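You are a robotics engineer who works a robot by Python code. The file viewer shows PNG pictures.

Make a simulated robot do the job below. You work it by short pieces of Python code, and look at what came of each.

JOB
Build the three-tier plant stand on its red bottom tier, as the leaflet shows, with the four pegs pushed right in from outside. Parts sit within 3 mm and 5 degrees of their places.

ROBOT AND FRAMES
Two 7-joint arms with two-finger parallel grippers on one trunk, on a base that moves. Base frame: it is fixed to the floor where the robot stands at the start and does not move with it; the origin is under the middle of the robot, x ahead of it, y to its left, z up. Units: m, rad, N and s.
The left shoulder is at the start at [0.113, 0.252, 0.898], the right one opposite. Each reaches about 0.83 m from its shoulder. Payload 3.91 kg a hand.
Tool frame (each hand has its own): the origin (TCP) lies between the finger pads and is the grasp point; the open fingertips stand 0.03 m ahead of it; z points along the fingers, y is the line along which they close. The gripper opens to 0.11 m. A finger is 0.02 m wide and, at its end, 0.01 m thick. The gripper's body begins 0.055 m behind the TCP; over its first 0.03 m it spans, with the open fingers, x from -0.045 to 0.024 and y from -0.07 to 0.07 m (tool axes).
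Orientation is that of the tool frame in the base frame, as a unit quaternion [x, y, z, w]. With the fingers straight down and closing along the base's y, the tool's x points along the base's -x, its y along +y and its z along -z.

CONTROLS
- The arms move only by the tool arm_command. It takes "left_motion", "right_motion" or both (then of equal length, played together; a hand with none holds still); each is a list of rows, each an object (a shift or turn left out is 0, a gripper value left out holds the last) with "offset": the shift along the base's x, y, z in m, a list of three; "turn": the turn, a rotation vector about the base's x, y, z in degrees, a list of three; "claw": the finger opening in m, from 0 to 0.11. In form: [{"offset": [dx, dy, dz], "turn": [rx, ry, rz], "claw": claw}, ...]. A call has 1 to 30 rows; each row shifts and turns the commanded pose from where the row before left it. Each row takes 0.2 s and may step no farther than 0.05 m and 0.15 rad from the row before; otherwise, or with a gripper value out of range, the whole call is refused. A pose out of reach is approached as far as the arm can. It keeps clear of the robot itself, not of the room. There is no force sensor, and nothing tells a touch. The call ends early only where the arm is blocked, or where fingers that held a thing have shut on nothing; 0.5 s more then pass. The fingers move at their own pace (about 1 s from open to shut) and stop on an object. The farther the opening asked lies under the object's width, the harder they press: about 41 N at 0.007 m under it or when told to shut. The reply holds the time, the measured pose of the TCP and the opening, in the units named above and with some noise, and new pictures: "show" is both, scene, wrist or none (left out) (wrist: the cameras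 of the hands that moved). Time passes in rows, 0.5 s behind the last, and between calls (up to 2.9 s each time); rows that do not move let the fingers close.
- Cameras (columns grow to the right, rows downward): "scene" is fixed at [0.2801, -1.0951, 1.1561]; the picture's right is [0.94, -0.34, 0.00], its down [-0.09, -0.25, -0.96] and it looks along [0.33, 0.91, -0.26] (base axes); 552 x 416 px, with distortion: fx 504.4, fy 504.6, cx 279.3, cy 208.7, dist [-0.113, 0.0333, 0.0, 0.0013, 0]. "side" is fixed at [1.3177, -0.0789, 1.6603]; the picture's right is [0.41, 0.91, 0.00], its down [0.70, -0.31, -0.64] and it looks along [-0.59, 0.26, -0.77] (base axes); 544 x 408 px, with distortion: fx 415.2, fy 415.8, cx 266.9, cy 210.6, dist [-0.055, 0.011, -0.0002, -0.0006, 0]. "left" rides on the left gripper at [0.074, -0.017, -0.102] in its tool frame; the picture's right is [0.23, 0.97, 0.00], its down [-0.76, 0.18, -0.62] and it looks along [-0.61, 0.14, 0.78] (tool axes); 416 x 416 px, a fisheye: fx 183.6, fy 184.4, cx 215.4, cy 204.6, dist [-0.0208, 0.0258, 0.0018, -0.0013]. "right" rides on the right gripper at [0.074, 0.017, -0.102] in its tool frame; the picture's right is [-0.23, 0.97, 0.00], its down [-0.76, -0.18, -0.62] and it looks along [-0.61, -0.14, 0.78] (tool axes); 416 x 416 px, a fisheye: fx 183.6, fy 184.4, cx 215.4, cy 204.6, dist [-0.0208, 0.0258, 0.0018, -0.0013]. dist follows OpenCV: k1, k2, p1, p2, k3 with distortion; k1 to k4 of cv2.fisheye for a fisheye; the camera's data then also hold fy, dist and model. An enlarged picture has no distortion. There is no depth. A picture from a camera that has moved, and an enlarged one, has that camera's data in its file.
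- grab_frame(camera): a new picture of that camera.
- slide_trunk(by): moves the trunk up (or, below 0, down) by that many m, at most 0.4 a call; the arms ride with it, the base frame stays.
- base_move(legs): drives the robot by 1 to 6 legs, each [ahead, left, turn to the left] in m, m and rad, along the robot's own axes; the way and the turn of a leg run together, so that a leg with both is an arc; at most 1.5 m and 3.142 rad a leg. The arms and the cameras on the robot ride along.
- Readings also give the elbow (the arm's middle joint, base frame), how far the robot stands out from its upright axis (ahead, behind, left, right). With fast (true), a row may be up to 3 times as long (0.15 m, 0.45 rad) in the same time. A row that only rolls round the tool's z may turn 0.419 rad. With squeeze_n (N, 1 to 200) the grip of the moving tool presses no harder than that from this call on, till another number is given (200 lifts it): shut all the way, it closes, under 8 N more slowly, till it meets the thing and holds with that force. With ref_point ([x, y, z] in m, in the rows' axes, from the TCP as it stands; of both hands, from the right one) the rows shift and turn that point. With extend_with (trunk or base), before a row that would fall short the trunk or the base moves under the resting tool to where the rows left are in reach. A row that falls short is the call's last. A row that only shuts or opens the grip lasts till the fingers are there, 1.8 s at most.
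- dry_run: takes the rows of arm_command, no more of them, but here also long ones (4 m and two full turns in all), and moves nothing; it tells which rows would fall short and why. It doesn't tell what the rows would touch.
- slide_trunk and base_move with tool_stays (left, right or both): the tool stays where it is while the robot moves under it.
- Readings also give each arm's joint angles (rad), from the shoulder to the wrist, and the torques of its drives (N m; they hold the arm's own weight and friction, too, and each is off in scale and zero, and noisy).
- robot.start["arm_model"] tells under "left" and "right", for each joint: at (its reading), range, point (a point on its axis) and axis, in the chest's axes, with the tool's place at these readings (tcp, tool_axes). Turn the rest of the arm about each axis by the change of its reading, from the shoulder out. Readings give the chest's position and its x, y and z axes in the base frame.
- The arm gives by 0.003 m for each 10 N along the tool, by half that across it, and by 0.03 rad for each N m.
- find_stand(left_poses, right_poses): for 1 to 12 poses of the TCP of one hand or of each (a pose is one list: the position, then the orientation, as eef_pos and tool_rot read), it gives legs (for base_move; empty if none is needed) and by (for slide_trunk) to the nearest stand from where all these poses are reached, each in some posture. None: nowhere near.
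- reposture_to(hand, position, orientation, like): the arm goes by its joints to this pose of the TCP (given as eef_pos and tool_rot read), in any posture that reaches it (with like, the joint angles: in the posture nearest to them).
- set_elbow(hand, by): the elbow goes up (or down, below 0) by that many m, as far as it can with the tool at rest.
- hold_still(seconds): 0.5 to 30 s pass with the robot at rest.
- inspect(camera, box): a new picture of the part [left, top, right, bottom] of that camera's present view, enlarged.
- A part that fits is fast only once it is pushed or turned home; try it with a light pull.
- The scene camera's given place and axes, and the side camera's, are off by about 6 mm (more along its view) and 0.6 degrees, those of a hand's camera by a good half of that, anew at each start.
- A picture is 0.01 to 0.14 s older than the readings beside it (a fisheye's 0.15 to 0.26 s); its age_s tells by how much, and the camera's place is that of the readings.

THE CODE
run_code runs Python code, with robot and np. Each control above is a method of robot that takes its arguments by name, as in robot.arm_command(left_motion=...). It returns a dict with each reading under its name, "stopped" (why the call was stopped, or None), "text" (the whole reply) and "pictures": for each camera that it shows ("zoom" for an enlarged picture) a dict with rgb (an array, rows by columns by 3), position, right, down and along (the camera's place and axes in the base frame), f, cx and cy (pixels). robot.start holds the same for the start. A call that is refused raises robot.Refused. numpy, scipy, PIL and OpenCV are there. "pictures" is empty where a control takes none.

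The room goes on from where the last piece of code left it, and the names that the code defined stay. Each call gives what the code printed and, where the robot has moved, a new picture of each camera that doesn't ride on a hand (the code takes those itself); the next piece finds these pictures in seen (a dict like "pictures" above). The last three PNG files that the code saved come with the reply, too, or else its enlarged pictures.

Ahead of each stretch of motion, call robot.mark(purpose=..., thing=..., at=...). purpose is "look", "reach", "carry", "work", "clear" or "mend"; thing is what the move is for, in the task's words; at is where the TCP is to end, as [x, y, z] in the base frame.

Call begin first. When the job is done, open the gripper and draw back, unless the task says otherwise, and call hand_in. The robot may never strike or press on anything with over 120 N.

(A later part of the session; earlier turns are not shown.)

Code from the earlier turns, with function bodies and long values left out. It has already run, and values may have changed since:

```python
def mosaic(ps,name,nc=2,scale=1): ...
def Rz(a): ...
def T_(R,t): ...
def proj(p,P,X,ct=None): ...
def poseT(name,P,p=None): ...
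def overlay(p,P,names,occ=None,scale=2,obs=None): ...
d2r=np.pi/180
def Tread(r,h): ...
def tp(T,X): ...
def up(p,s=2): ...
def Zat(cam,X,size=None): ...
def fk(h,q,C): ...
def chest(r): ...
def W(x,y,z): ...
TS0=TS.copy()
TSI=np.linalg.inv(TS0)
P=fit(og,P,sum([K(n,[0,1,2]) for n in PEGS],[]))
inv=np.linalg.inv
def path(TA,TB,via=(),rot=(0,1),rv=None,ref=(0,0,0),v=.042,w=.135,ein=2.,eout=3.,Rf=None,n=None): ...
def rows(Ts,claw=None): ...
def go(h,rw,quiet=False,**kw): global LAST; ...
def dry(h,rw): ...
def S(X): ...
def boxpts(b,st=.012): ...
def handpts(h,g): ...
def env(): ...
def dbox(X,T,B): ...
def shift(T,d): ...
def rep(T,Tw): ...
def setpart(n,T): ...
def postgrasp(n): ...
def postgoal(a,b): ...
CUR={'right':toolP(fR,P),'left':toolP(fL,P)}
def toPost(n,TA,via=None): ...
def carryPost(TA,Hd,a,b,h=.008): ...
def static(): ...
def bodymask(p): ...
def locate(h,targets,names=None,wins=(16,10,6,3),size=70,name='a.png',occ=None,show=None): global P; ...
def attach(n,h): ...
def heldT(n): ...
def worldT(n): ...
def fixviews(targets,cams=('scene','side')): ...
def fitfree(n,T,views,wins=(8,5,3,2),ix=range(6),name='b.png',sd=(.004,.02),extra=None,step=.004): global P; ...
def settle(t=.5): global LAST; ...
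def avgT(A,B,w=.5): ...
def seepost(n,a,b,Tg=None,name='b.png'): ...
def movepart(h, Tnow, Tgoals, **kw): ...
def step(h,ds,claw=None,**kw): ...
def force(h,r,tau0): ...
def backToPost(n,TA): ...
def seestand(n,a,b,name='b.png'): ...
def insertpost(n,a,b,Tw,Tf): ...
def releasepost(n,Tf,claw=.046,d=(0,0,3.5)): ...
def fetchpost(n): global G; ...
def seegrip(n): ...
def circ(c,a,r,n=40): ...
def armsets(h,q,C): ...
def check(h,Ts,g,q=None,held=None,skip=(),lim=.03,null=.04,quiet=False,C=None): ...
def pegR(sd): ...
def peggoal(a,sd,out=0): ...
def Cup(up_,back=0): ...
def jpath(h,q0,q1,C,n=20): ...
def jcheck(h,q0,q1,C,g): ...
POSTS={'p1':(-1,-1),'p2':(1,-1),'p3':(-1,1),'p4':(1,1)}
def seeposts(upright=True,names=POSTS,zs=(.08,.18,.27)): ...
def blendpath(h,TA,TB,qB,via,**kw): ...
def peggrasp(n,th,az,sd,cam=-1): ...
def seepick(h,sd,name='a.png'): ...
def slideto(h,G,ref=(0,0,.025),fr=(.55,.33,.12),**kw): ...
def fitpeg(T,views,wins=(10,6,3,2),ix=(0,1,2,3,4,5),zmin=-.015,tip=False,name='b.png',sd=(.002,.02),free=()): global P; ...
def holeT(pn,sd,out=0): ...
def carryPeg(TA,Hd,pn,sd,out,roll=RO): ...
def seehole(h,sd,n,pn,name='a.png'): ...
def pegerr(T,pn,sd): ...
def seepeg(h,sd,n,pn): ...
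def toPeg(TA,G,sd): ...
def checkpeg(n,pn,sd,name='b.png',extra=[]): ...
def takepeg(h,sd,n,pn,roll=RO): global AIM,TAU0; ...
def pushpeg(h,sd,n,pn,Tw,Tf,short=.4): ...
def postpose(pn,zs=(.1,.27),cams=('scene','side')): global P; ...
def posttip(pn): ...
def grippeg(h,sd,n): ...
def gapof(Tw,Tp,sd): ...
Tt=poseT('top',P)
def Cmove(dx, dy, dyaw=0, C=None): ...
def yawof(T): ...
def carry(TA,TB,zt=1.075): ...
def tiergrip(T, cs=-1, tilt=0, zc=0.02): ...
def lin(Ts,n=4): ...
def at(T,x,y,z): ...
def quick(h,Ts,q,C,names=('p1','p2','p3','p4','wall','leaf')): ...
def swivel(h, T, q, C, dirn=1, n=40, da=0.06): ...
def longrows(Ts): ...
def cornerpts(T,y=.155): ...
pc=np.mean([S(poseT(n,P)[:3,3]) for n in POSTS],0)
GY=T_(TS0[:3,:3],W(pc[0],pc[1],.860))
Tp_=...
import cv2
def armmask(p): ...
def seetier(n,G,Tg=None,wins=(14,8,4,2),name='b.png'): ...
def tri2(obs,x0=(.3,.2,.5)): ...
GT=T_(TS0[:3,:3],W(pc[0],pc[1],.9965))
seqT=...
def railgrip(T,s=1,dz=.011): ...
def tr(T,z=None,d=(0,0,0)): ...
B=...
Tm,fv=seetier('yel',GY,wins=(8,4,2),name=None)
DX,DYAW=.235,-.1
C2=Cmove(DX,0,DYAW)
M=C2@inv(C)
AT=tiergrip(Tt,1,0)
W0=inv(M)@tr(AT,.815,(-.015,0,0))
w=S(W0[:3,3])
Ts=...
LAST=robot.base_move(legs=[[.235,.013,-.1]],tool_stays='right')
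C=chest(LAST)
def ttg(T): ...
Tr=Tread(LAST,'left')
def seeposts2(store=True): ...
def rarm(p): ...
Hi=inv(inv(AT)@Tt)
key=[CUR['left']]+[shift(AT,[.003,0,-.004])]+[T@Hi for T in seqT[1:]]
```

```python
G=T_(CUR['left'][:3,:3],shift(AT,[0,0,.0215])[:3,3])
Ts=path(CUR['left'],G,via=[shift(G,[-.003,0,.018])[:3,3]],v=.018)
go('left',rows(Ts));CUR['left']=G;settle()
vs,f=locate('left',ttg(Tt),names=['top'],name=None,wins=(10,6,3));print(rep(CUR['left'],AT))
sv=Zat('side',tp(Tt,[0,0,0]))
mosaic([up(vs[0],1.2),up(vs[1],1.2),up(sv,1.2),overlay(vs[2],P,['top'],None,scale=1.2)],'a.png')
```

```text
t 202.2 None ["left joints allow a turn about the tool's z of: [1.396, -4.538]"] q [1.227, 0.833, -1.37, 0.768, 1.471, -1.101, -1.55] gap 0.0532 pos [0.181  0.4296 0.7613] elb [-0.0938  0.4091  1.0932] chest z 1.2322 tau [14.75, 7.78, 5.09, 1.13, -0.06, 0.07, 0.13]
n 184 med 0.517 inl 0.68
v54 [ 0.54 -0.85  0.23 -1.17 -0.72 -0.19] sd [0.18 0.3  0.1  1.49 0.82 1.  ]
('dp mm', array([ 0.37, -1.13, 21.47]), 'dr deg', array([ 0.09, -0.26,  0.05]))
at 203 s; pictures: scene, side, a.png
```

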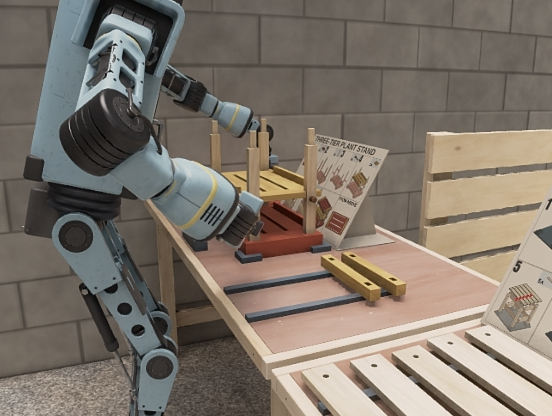

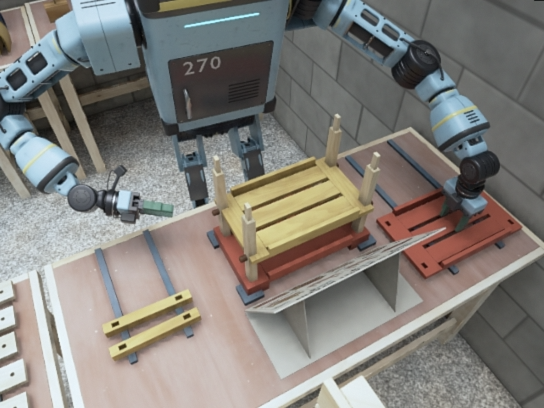

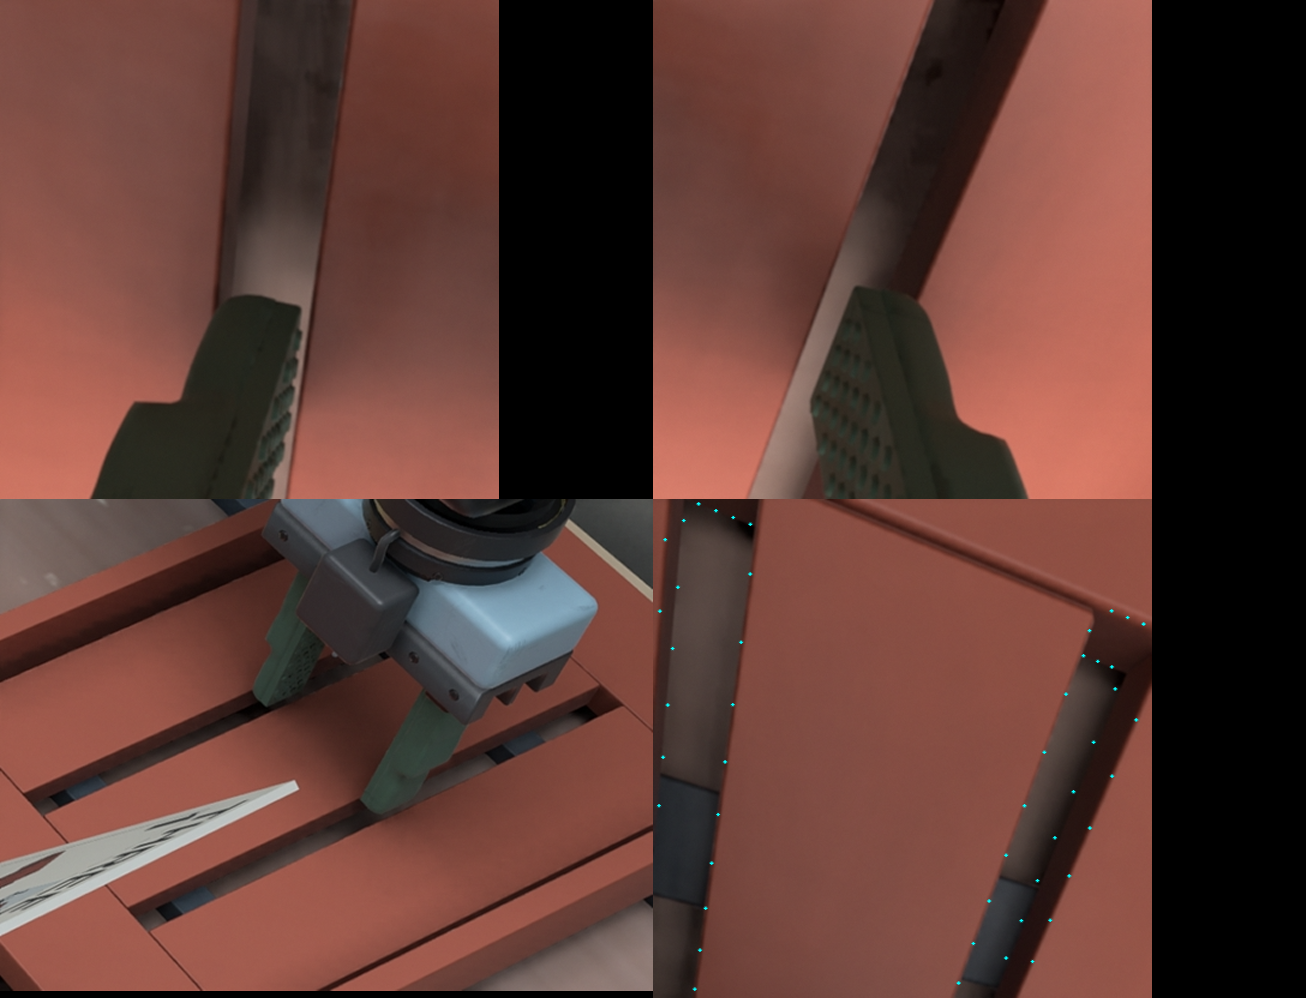

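```python
tau_a=np.array(LAST['left_joint torques']);z0=LAST['left_eef_pos'][2]
step('left',[[-.2,0,-3],[-.1,0,-4],[0,0,-6],[0,0,-6],[0,0,-3.5]]);print(force('left',LAST,tau_a),z0-LAST['left_eef_pos'][2])
assert z0-LAST['left_eef_pos'][2]>.019
go('left',[{'claw':0.0}]);Hd=attach('top','left')
robot.mark(purpose='carry',thing='red top tier',at=(GT@inv(Hd))[:3,3].tolist())
step('left',[[0,0,4],[0,0,7],[-1,0,11],[-2,0,10],[-1,0,5]]);settle()
Tg=worldT('top');fv=fixviews(cornerpts(Tg),('side',))
for p in fv: p['mask']=p['mask']|armmask(p)
Tm=fitfree('top',Tg,fv,wins=(14,8,4,2));print(rep(Tm,Tg),rep(Tm,Tt))
```

```text
t 204.0 None ["left joints allow a turn about the tool's z of: [1.396, -4.538]"] q [1.199, 0.764, -1.353, 0.641, 1.484, -1.066, -1.62] gap 0.0532 pos [0.1801 0.4299 0.7385] elb [-0.0874  0.3913  1.0777] chest z 1.2322 tau [15.05, 7.91, 4.53, 1.16, 0.02, 0.09, 0.11]
[-0.1 -0.  -1. ] 0.02279999999999993
t 204.9 None ["left joints allow a turn about the tool's z of: [1.396, -4.538]"] q [1.199, 0.766, -1.353, 0.642, 1.484, -1.066, -1.62] gap 0.0517 pos [0.1801 0.4298 0.7387] elb [-0.0874  0.3913  1.0777] chest z 1.2322 tau [15.63, 7.62, 4.82, 0.68, 0.02, 0.0, 0.06]
t 206.2 None ["left joints allow a turn about the tool's z of: [1.396, -4.538]"] q [1.229, 0.885, -1.351, 0.864, 1.445, -1.126, -1.503] gap 0.0517 pos [0.176  0.4298 0.7748] elb [-0.1042  0.4215  1.0983] chest z 1.2322 tau [17.64, 8.14, 7.33, 0.81, 0.07, -0.05, 0.0]
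n 796 med 0.13 inl 0.92
[('si', 217, 0.14), ('si', 111, 0.11), ('si', 227, 0.11), ('si', 241, 0.14)] sd [0.22 0.37 0.43 0.72 1.02 0.45]
('dp mm', array([ 0.51, -0.62, -0.05]), 'dr deg', array([ 0.  ,  0.  , -0.01])) ('dp mm', array([-3.49, -0.62, 36.95]), 'dr deg', array([ 0.  ,  0.  , -0.01]))
at 207 s; pictures: scene, side, b.png
```

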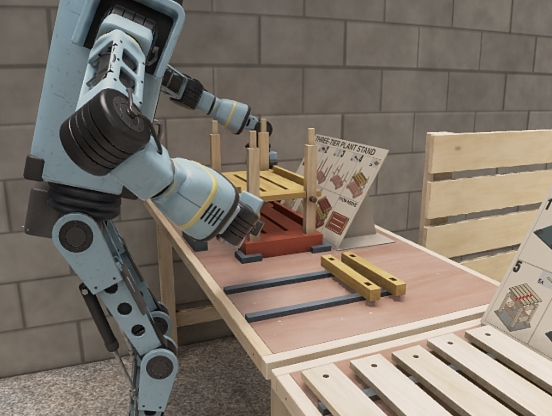

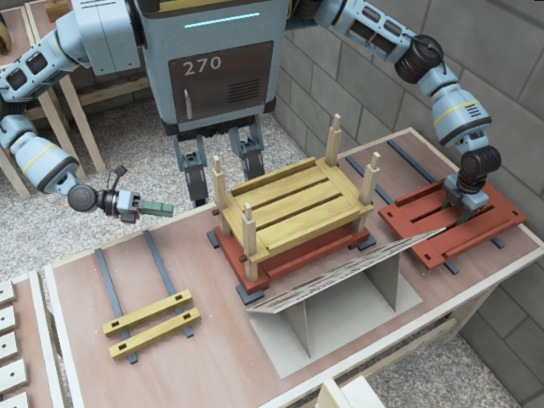

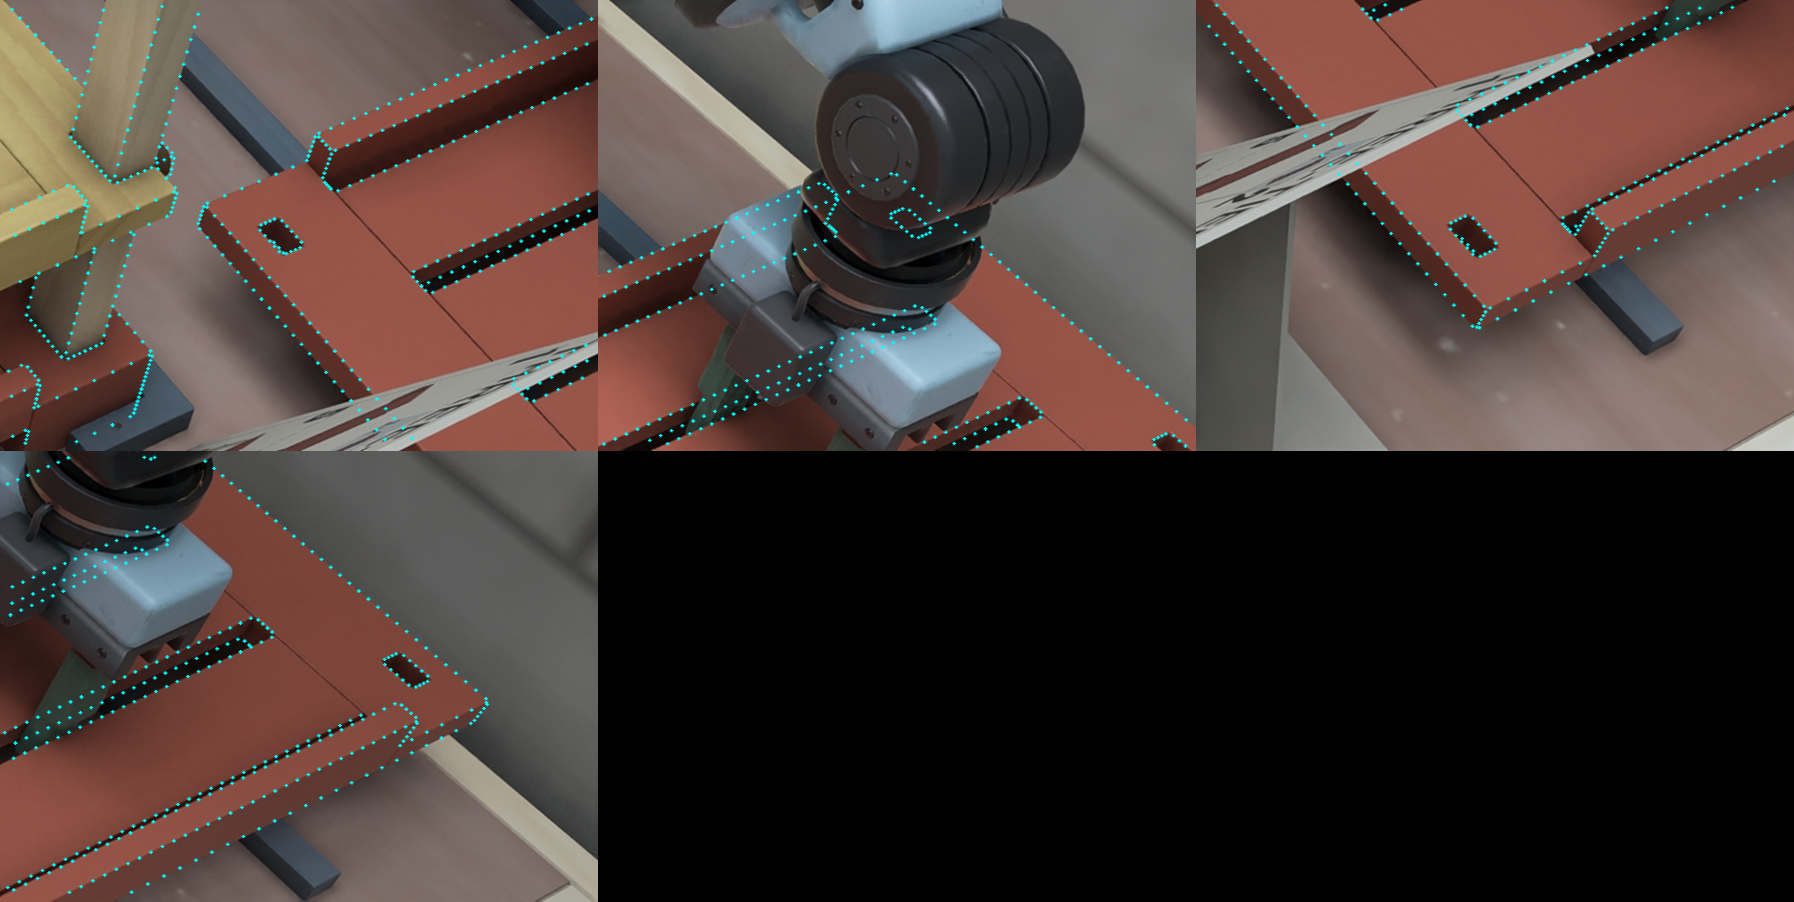

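```python
Tm=avgT([Tm,Tg]) if True else Tm
setpart('top',Tm);Hd=attach('top','left')
tips=np.array([S(tp(poseT(n,P),[0,0,.311])) for n in POSTS]);pc=tips.mean(0);print(pc)
GT=T_(TS0[:3,:3]@Rz(.07*d2r),W(pc[0],pc[1],.9965));B=at(GT,pc[0],pc[1],1.046)
Tp_=path(Tm,B,via=[W(.15,.43,.88),W(.10,.418,1.005),W(.055,.36,1.058),W(.015,.2,1.066),W(.002,.05,1.06)],v=.032,ein=3,eout=5,rot=(0,.6))
Ts=[T@inv(Hd) for T in Tp_];qq=check('left',Ts,.052,null=0,held=('top',Hd),lim=.06);check('left',Ts[:-6],.052,null=0,held=('top',Hd),lim=.06)
t_=robot.dry_run(left_motion=rows(Ts))['text'];print(t_)
```

```text
Traceback (most recent call last):
  File "code111", line 1, in <module>
    Tm=avgT([Tm,Tg]) if True else Tm
       ~~~~^^^^^^^^^
TypeError: avgT() missing 1 required positional argument: 'B'
at 207 s; pictures: none, as the robot has not moved
```

```python
Tm=avgT(Tm,Tg)
setpart('top',Tm);Hd=attach('top','left')
tips=np.array([S(tp(poseT(n,P),[0,0,.311])) for n in POSTS]);pc=tips.mean(0);print(pc)
GT=T_(TS0[:3,:3]@Rz(.07*d2r),W(pc[0],pc[1],.9965));B=at(GT,pc[0],pc[1],1.046)
Tp_=path(Tm,B,via=[W(.15,.43,.88),W(.10,.418,1.005),W(.055,.36,1.058),W(.015,.2,1.066),W(.002,.05,1.06)],v=.032,ein=3,eout=5,rot=(0,.6))
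Ts=[T@inv(Hd) for T in Tp_];qq=check('left',Ts,.052,null=0,held=('top',Hd),lim=.06);check('left',Ts[:-6],.052,null=0,held=('top',Hd),lim=.06)
t_=robot.dry_run(left_motion=rows(Ts))['text'];print(t_)
```

```text
[0.0002 0.0001 1.0216]
25 rows; margin 0.2 (21, 6) err 0.0001 q [ 1.66  0.48 -1.32  2.04  1.51 -1.79  0.08] elbow [-0.01  0.3   1.18] {'fing-table': (45, 0), 'held-base': (57, 0), 'held-table': (49, 0), 'held-wall': (49, 0), 'held-leaf': (32, 5), 'held-g4': (52, 4), 'held-p4': (9, 25), 'held-p3': (9, 25), 'fing-p4': (32, 17), 'fing-p3': (53, 18), 'held-p1': (9, 25), 'held-p2': (9, 25)}
19 rows; margin 0.21 (19, 6) err 0.0 q [ 1.65  0.88 -1.23  2.2   1.59 -1.8  -0.15] elbow [-0.07  0.42  1.19] {'fing-table': (45, 0), 'held-base': (57, 0), 'held-table': (49, 0), 'held-wall': (49, 0), 'held-leaf': (32, 5), 'held-g4': (52, 4), 'held-p4': (16, 12), 'held-p3': (23, 13), 'fing-p4': (32, 17), 'fing-p3': (53, 18)}
every row is in reach
at 207 s; pictures: scene, side
```

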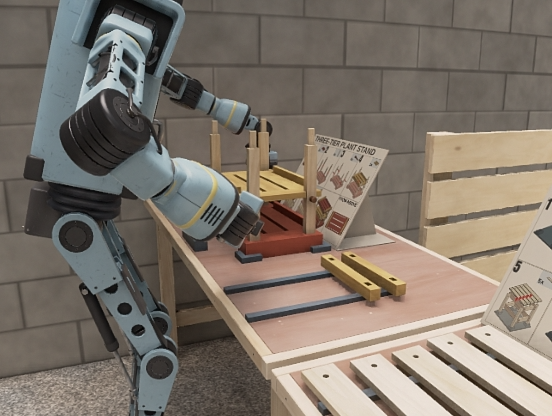

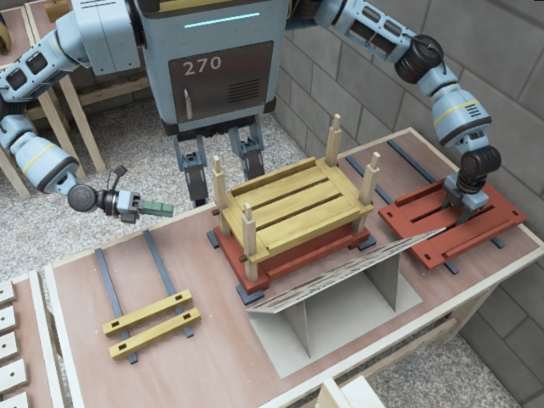

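```python
Tp_=path(Tm,B,via=[W(.15,.432,.88),W(.10,.426,1.012),W(.055,.37,1.062),W(.015,.2,1.066),W(.002,.05,1.06)],v=.032,ein=3,eout=5,rot=(0,.6))
Ts=[T@inv(Hd) for T in Tp_];check('left',Ts[:-6],.052,null=0,held=('top',Hd),lim=.04)
go('left',rows(Ts));CUR['left']=Ts[-1];settle()
def seetier(n,G,Tg=None,wins=(14,8,4,2),name='b.png',zp=.311):
    Tg=worldT(n) if Tg is None else Tg
    fv=fixviews(cornerpts(Tg),('side','scene'))
    for p in fv: p['mask']=p['mask']|armmask(p)
    Tm=fitfree(n,Tg,fv,wins=wins,name=name)
    print('vs goal',rep(Tm,G))
    for pn,(a,b) in POSTS.items(): print(pn,'corner - post',np.round((S(tp(Tm,[np.sign(a)*.08,np.sign(b)*.165,-.016]))-S(tp(poseT(pn,P),[0,0,zp])))*1000,2))
    return Tm,fv
Tm,fv=seetier('top',B)
```

```text
20 rows; margin 0.2 (20, 6) err 0.0 q [ 1.65  0.87 -1.23  2.2   1.58 -1.8  -0.14] elbow [-0.06  0.41  1.19] {'held-leaf': (35, 4), 'held-p4': (20, 12), 'held-p3': (25, 13), 'fing-p4': (32, 18)}
t 212.4 None ["left joints allow a turn about the tool's z of: [2.967, -2.793]"] q [1.742, 0.501, -1.403, 2.044, 1.548, -1.721, 0.084] gap 0.0517 pos [ 0.0001 -0.      1.0589] elb [-0.0075  0.3046  1.2031] chest z 1.2323 tau [16.75, 0.83, 9.68, 0.69, 0.01, 0.09, 0.03]
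n 2009 med 0.246 inl 0.97
[('si', 169, 0.24), ('si', 99, 0.12), ('si', 167, 0.12), ('si', 148, 0.17), ('sc', 441, 0.27), ('sc', 267, 0.33), ('sc', 272, 0.27), ('sc', 446, 0.28)] sd [0.04 0.04 0.02 0.16 0.24 0.31]
vs goal ('dp mm', array([-0.06, -0.45,  0.1 ]), 'dr deg', array([ 0.01, -0.09, -0.2 ]))
p1 corner - post [-0.63  0.12  8.36]
p2 corner - post [-0.69 -0.95  8.56]
p3 corner - post [ 0.58 -0.45  8.45]
p4 corner - post [ 0.61 -0.5   8.66]
at 213 s; pictures: scene, side, b.png
```

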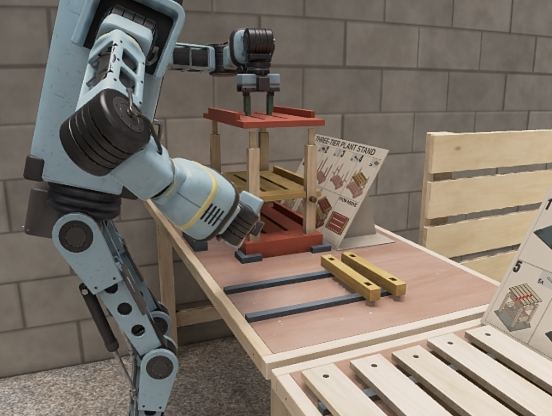

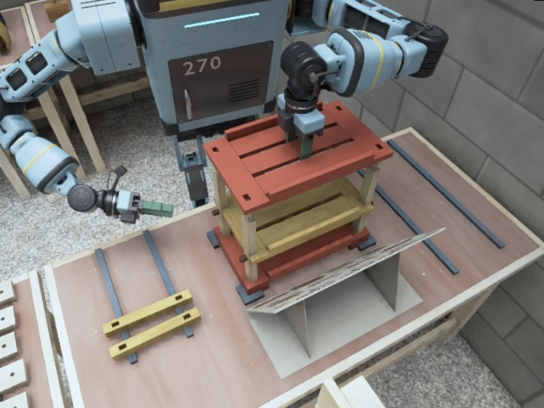

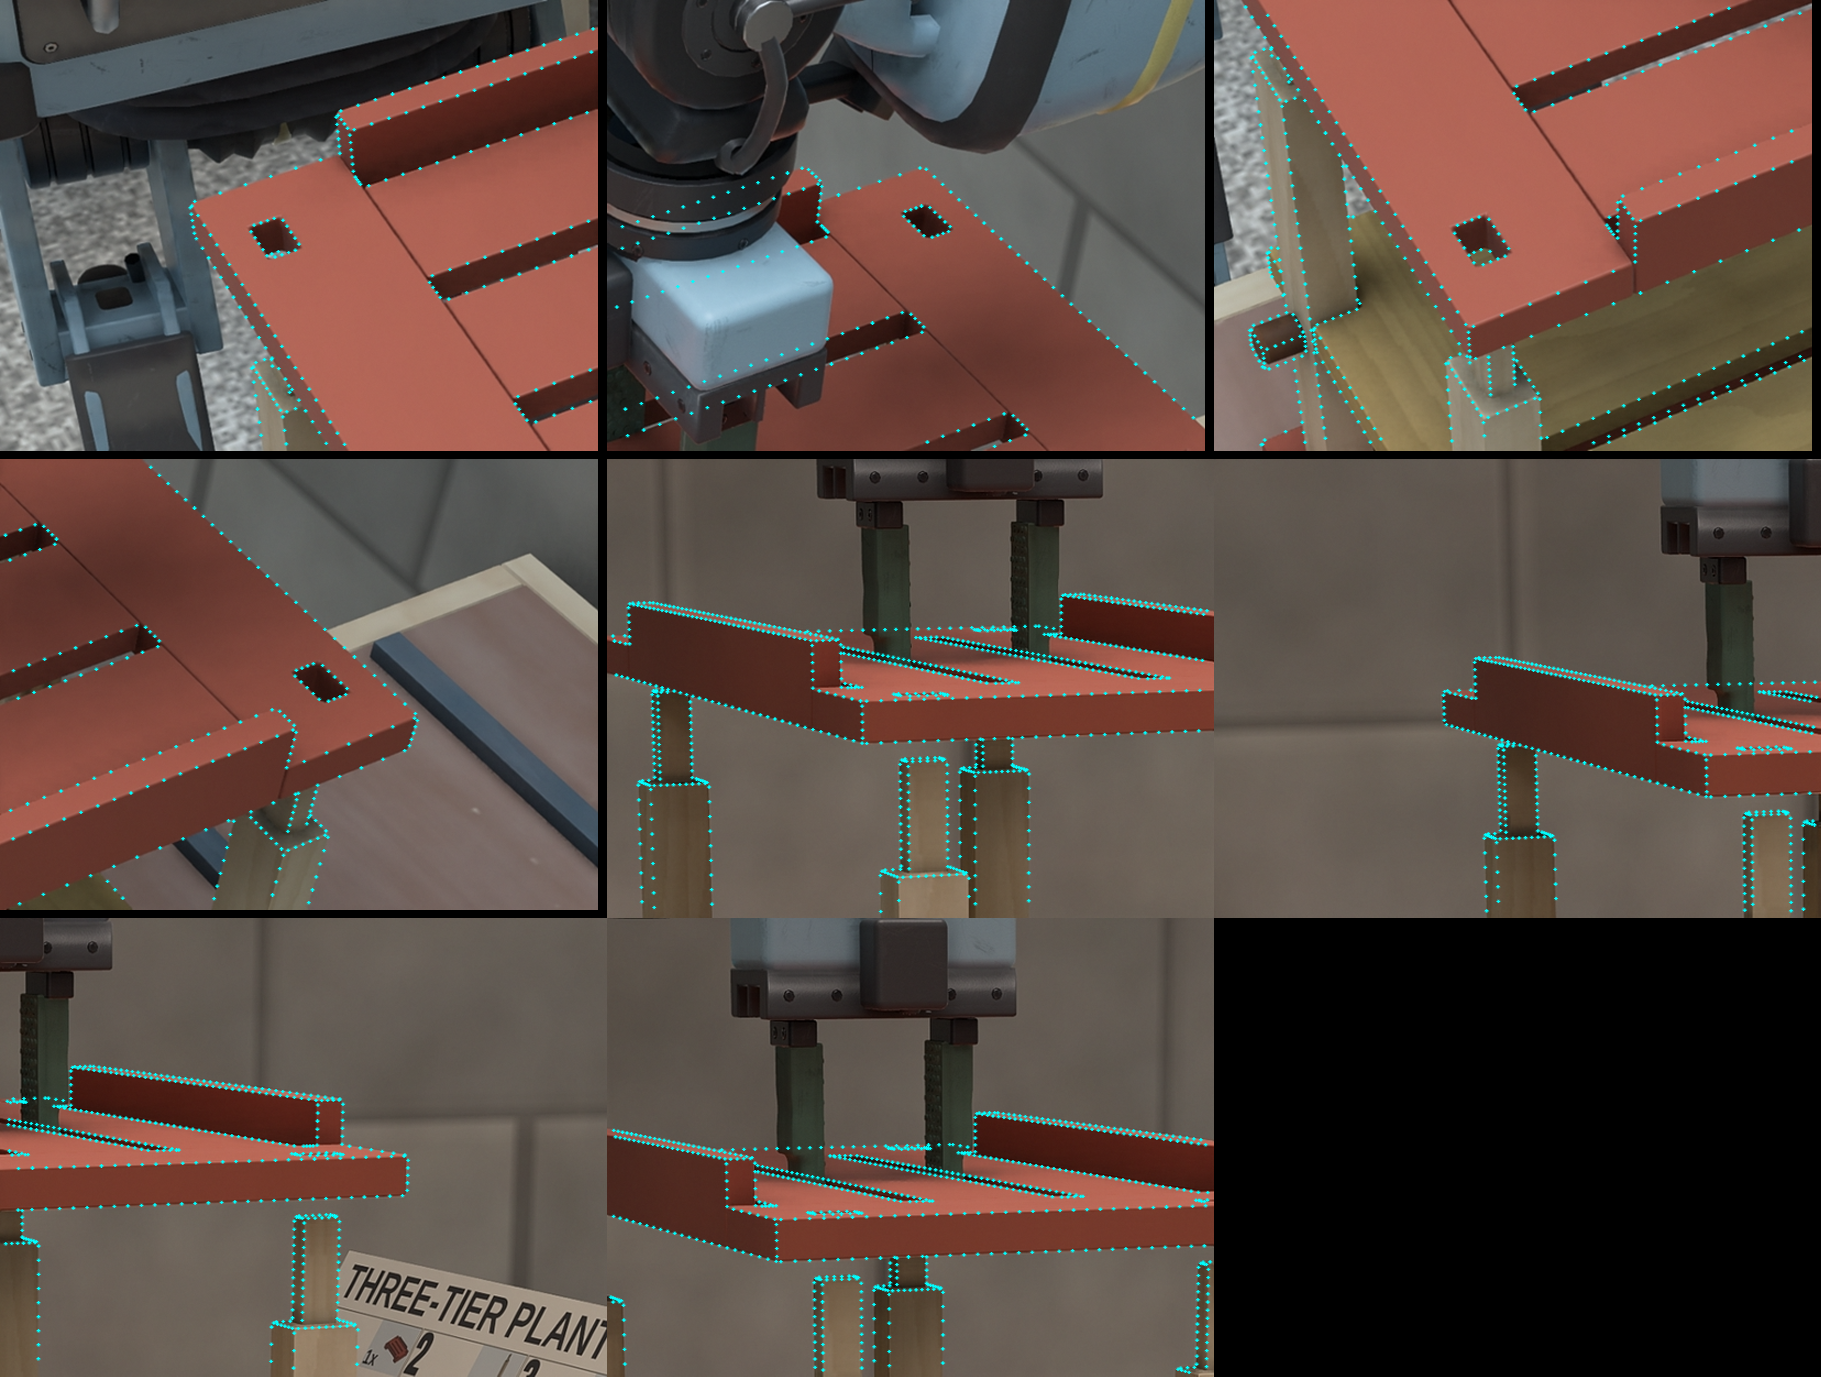

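```python
setpart('top',Tm);Hd=attach('top','left')
def nudge(T,d,yaw=0): 
    T=shift(T,np.array(d)/1000);T[:3,:3]=Rz(yaw*d2r)@T[:3,:3];return T
movepart('left',Tm,[nudge(Tm,[0,.15,-3.2],.12),nudge(Tm,[0,.25,-6.2],.2)]);settle()
Tm,fv=seetier('top',B,wins=(8,4,2));tau_b=np.array(LAST['left_joint torques'])
```

```text
t 213.5 None ["left joints allow a turn about the tool's z of: [2.967, -2.967]"] q [1.73, 0.503, -1.41, 2.046, 1.534, -1.712, 0.091] gap 0.0517 pos [0.0002 0.0003 1.0516] elb [-0.0093  0.3104  1.1982] chest z 1.2322 tau [17.53, 0.02, 9.79, 1.16, 0.04, 0.02, 0.12]
n 2001 med 0.234 inl 0.98
[('si', 168, 0.2), ('si', 94, 0.08), ('si', 167, 0.15), ('si', 150, 0.16), ('sc', 446, 0.26), ('sc', 264, 0.33), ('sc', 275, 0.27), ('sc', 437, 0.28)] sd [0.04 0.04 0.02 0.16 0.24 0.3 ]
vs goal ('dp mm', array([-0.03, -0.04, -6.3 ]), 'dr deg', array([ 0.02, -0.05,  0.32]))
p1 corner - post [ 0.87 -0.19  1.98]
p2 corner - post [0.81 0.18 2.08]
p3 corner - post [-0.9  -0.77  2.13]
p4 corner - post [-0.87  0.62  2.24]
at 214 s; pictures: scene, side, b.png
```

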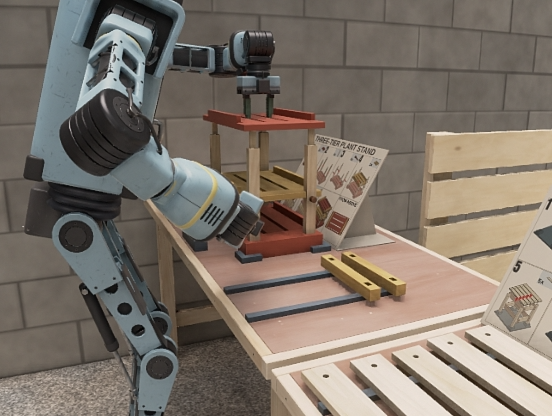

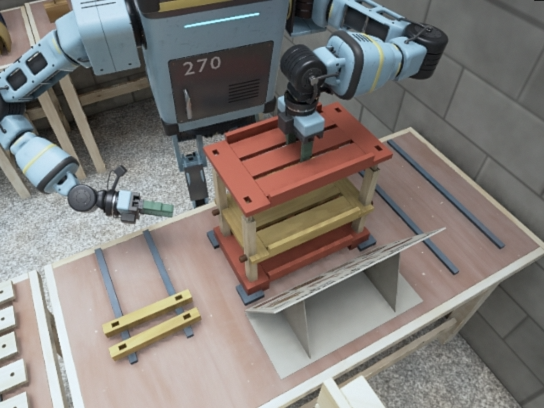

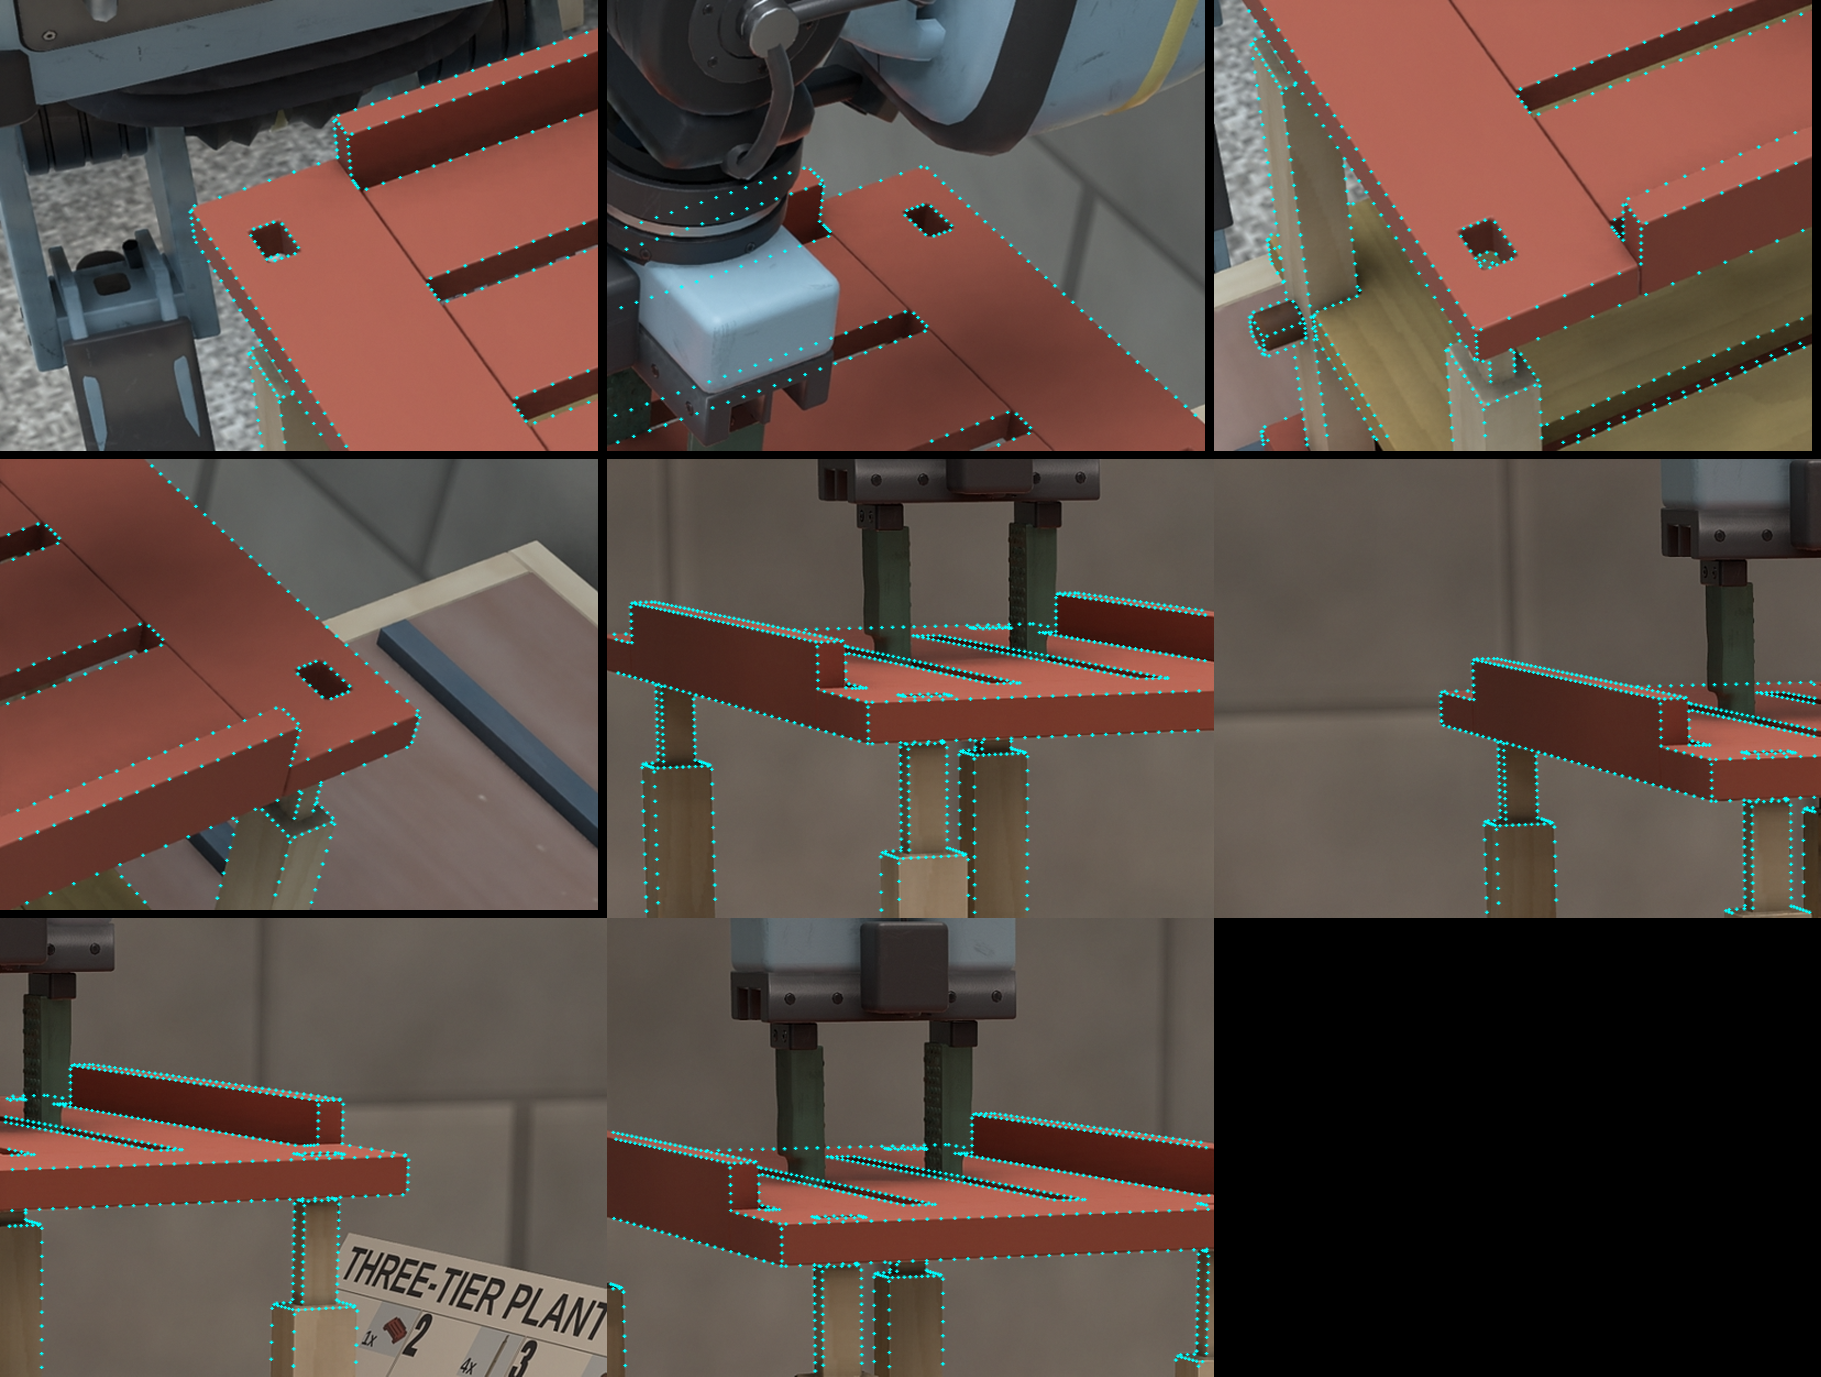

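```python
qa=np.array([1.742, 0.501, -1.403, 2.044, 1.548, -1.721, 0.084]);qb=np.array(LAST['left_joint angles']);C=chest(LAST)
Fa=fk('left',qa,C)[0]
F,ps,ax=fk('left',qa,C);J=np.r_[np.cross(ax,F[:3,3]-ps).T,np.array(ax).T];Jp=np.linalg.pinv(J)
print('real',np.round(qb-qa,4));print('model',np.round(Jp@np.r_[0,.00025,-.0062,0,0,.2*d2r],4));print('per 1mm down',np.round(Jp@np.r_[0,0,-.001,0,0,0],5));print('per .1deg',np.round(Jp@np.r_[0,0,0,0,0,.1*d2r],5));print('yaw part',np.round(J[5],2))
a=Zat('scene',tp(poseT('p1',P),[0,0,.305]),30);b=Zat('scene',tp(poseT('p2',P),[0,0,.305]),30);c=Zat('side',tp(poseT('p2',P),[0,0,.32]),30)
mosaic([up(a,1),up(b,1),up(c,1)],'a.png',nc=3)
```

```text
real [-0.012  0.002 -0.007  0.002 -0.014  0.009  0.005]
model [-0.0102  0.0021 -0.0085  0.0018 -0.0139  0.0081  0.0019]
per 1mm down [-0.0016  0.0002 -0.0014  0.0002 -0.0022  0.0013 -0.0002]
per .1deg [-0.     -0.      0.     -0.      0.     -0.      0.0018]
yaw part [ 0.    1.    0.08 -0.99 -0.15 -0.01  1.  ]
at 214 s; pictures: a.png
```

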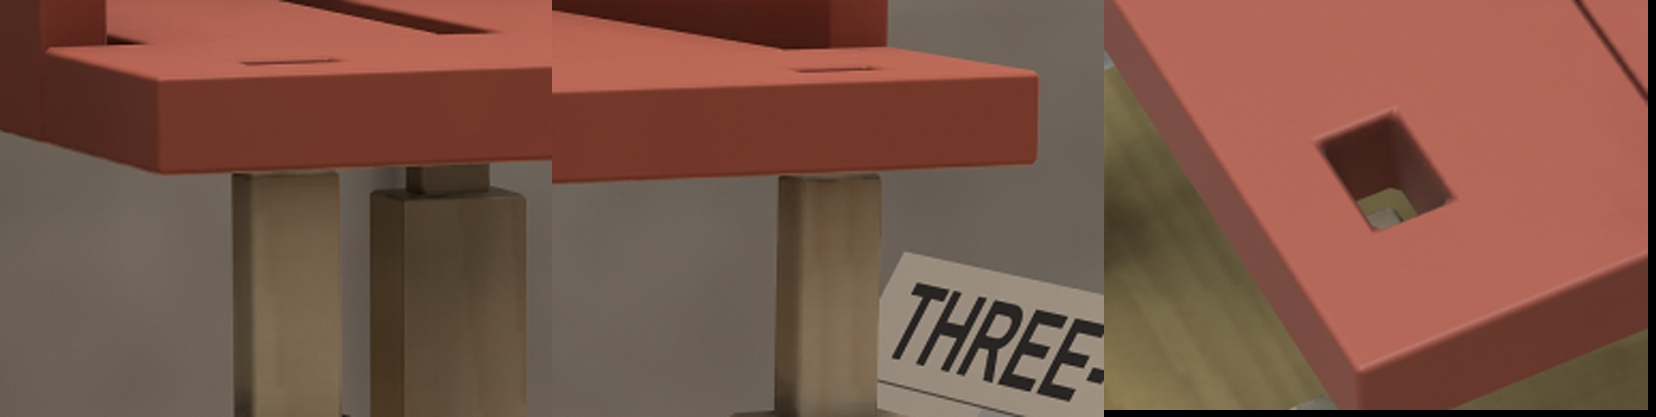

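```python
setpart('top',Tm);Hd=attach('top','left')
movepart('left',Tm,[nudge(Tm,[0,0,-1],-.12),nudge(Tm,[0,0,-2.5],-.12),nudge(Tm,[0,0,-4.5],-.12),nudge(Tm,[0,0,-7],-.12)]);settle()
print(force('left',LAST,tau_b));Tm,fv=seetier('top',B,wins=(8,4,2))
```

```text
t 215.1 None ["left joints allow a turn about the tool's z of: [2.967, -2.967]"] q [1.719, 0.504, -1.419, 2.046, 1.518, -1.705, 0.086] gap 0.0517 pos [ 0.0003 -0.0001  1.0447] elb [-0.0078  0.3068  1.1943] chest z 1.2322 tau [17.39, 0.77, 9.92, 1.18, 0.01, -0.02, 0.13]
[0.4 0.5 0.2]
n 2004 med 0.252 inl 0.98
[('si', 167, 0.19), ('si', 92, 0.39), ('si', 164, 0.13), ('si', 148, 0.12), ('sc', 446, 0.26), ('sc', 269, 0.34), ('sc', 273, 0.27), ('sc', 445, 0.27)] sd [0.04 0.04 0.02 0.17 0.24 0.31]
vs goal ('dp mm', array([  0.48,  -0.07, -13.12]), 'dr deg', array([ 0.04, -0.05,  0.27]))
p1 corner - post [ 1.25 -0.14 -4.92]
p2 corner - post [ 1.19  0.1  -4.82]
p3 corner - post [-0.24 -0.72 -4.61]
p4 corner - post [-0.21  0.54 -4.51]
at 216 s; pictures: scene, side, b.png
```

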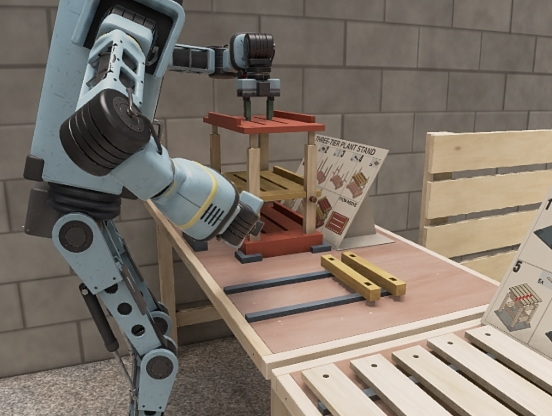

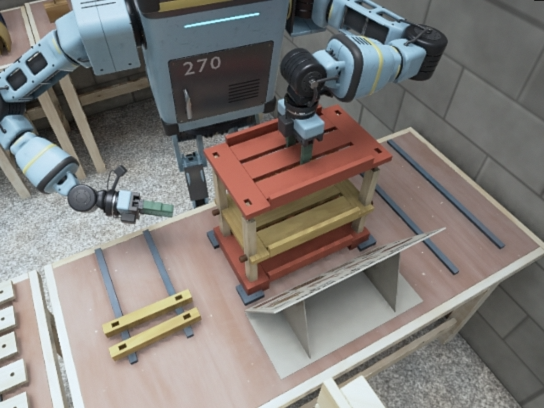

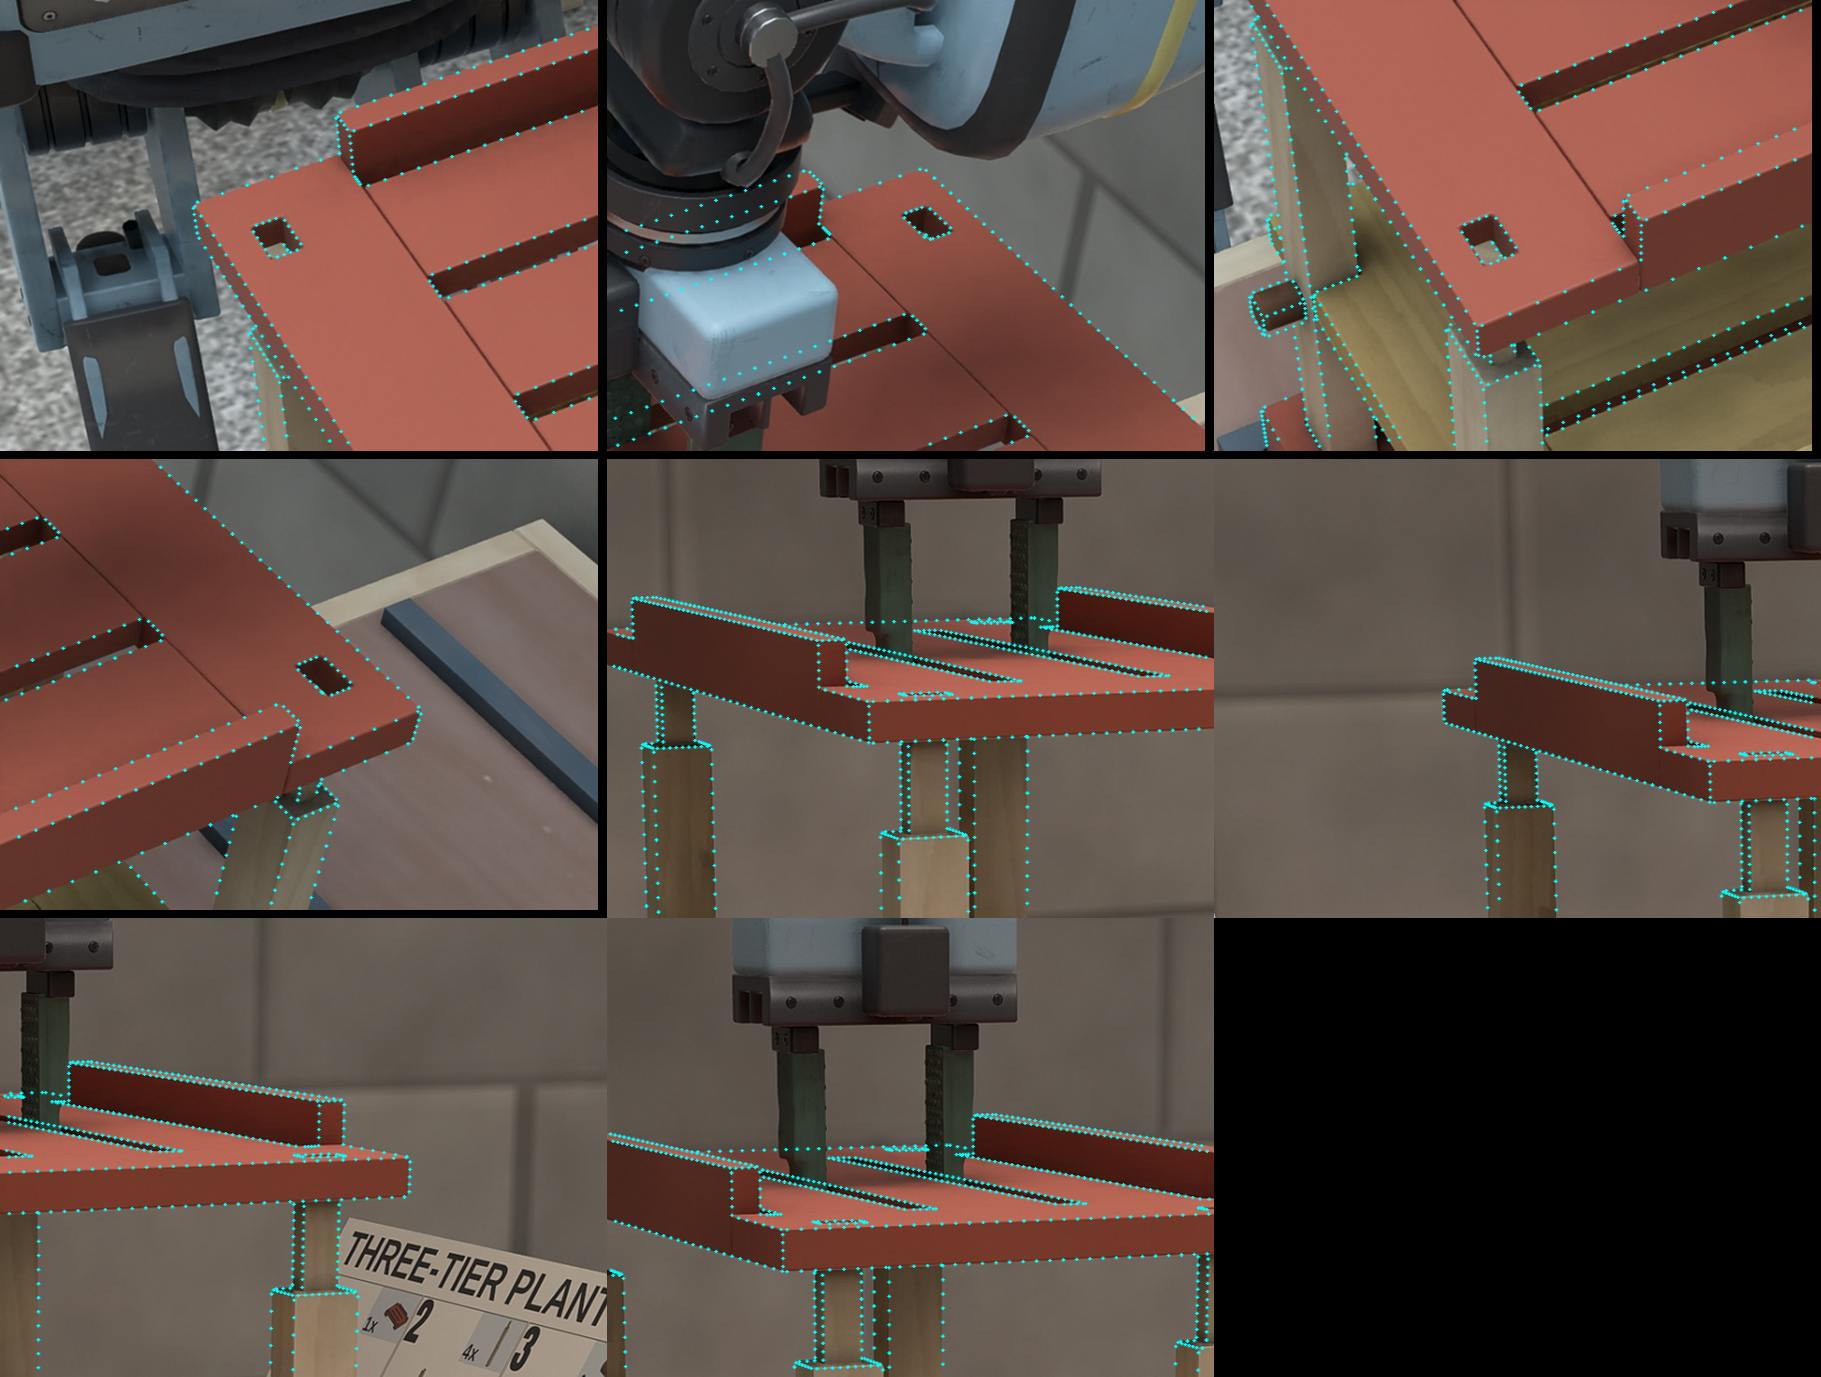

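```python
setpart('top',Tm);Hd=attach('top','left');tau_b=np.array(LAST['left_joint torques'])
movepart('left',Tm,[nudge(Tm,[-.1,0,-3],-.08),nudge(Tm,[-.2,0,-8],-.15),nudge(Tm,[-.3,0,-14],-.17),nudge(Tm,[-.3,0,-21],-.17),nudge(Tm,[-.3,0,-27],-.17),nudge(Tm,[-.3,0,-32],-.17),nudge(Tm,[-.3,0,-36],-.17),nudge(Tm,[-.3,0,-39],-.17)]);settle()
print(force('left',LAST,tau_b));GT0=T_(TS0[:3,:3],W(0,0,.9965));Tm,fv=seetier('top',GT0,wins=(10,6,3,2),zp=.27)
```

```text
t 217.5 None ["left joints allow a turn about the tool's z of: [2.967, -2.967]"] q [1.655, 0.508, -1.466, 2.042, 1.435, -1.658, 0.066] gap 0.0517 pos [-0.0004  0.0016  1.0088] elb [-0.0117  0.3057  1.1767] chest z 1.2323 tau [15.8, 0.06, 8.6, 1.63, 0.12, -0.06, 0.01]
[-2.   1.7 -1.1]
n 1990 med 0.245 inl 0.97
[('si', 160, 0.17), ('si', 87, 0.4), ('si', 157, 0.21), ('si', 142, 0.13), ('sc', 460, 0.3), ('sc', 283, 0.29), ('sc', 248, 0.27), ('sc', 453, 0.23)] sd [0.04 0.04 0.02 0.17 0.26 0.31]
vs goal ('dp mm', array([ 0.2 ,  0.14, -0.27]), 'dr deg', array([ 0.  , -0.03, -0.13]))
p1 corner - post [-0.59  0.64 -0.42]
p2 corner - post [-0.69 -0.48 -0.38]
p3 corner - post [ 0.57  0.03 -0.35]
p4 corner - post [ 0.69 -0.08 -0.31]
at 218 s; pictures: scene, side, b.png
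```

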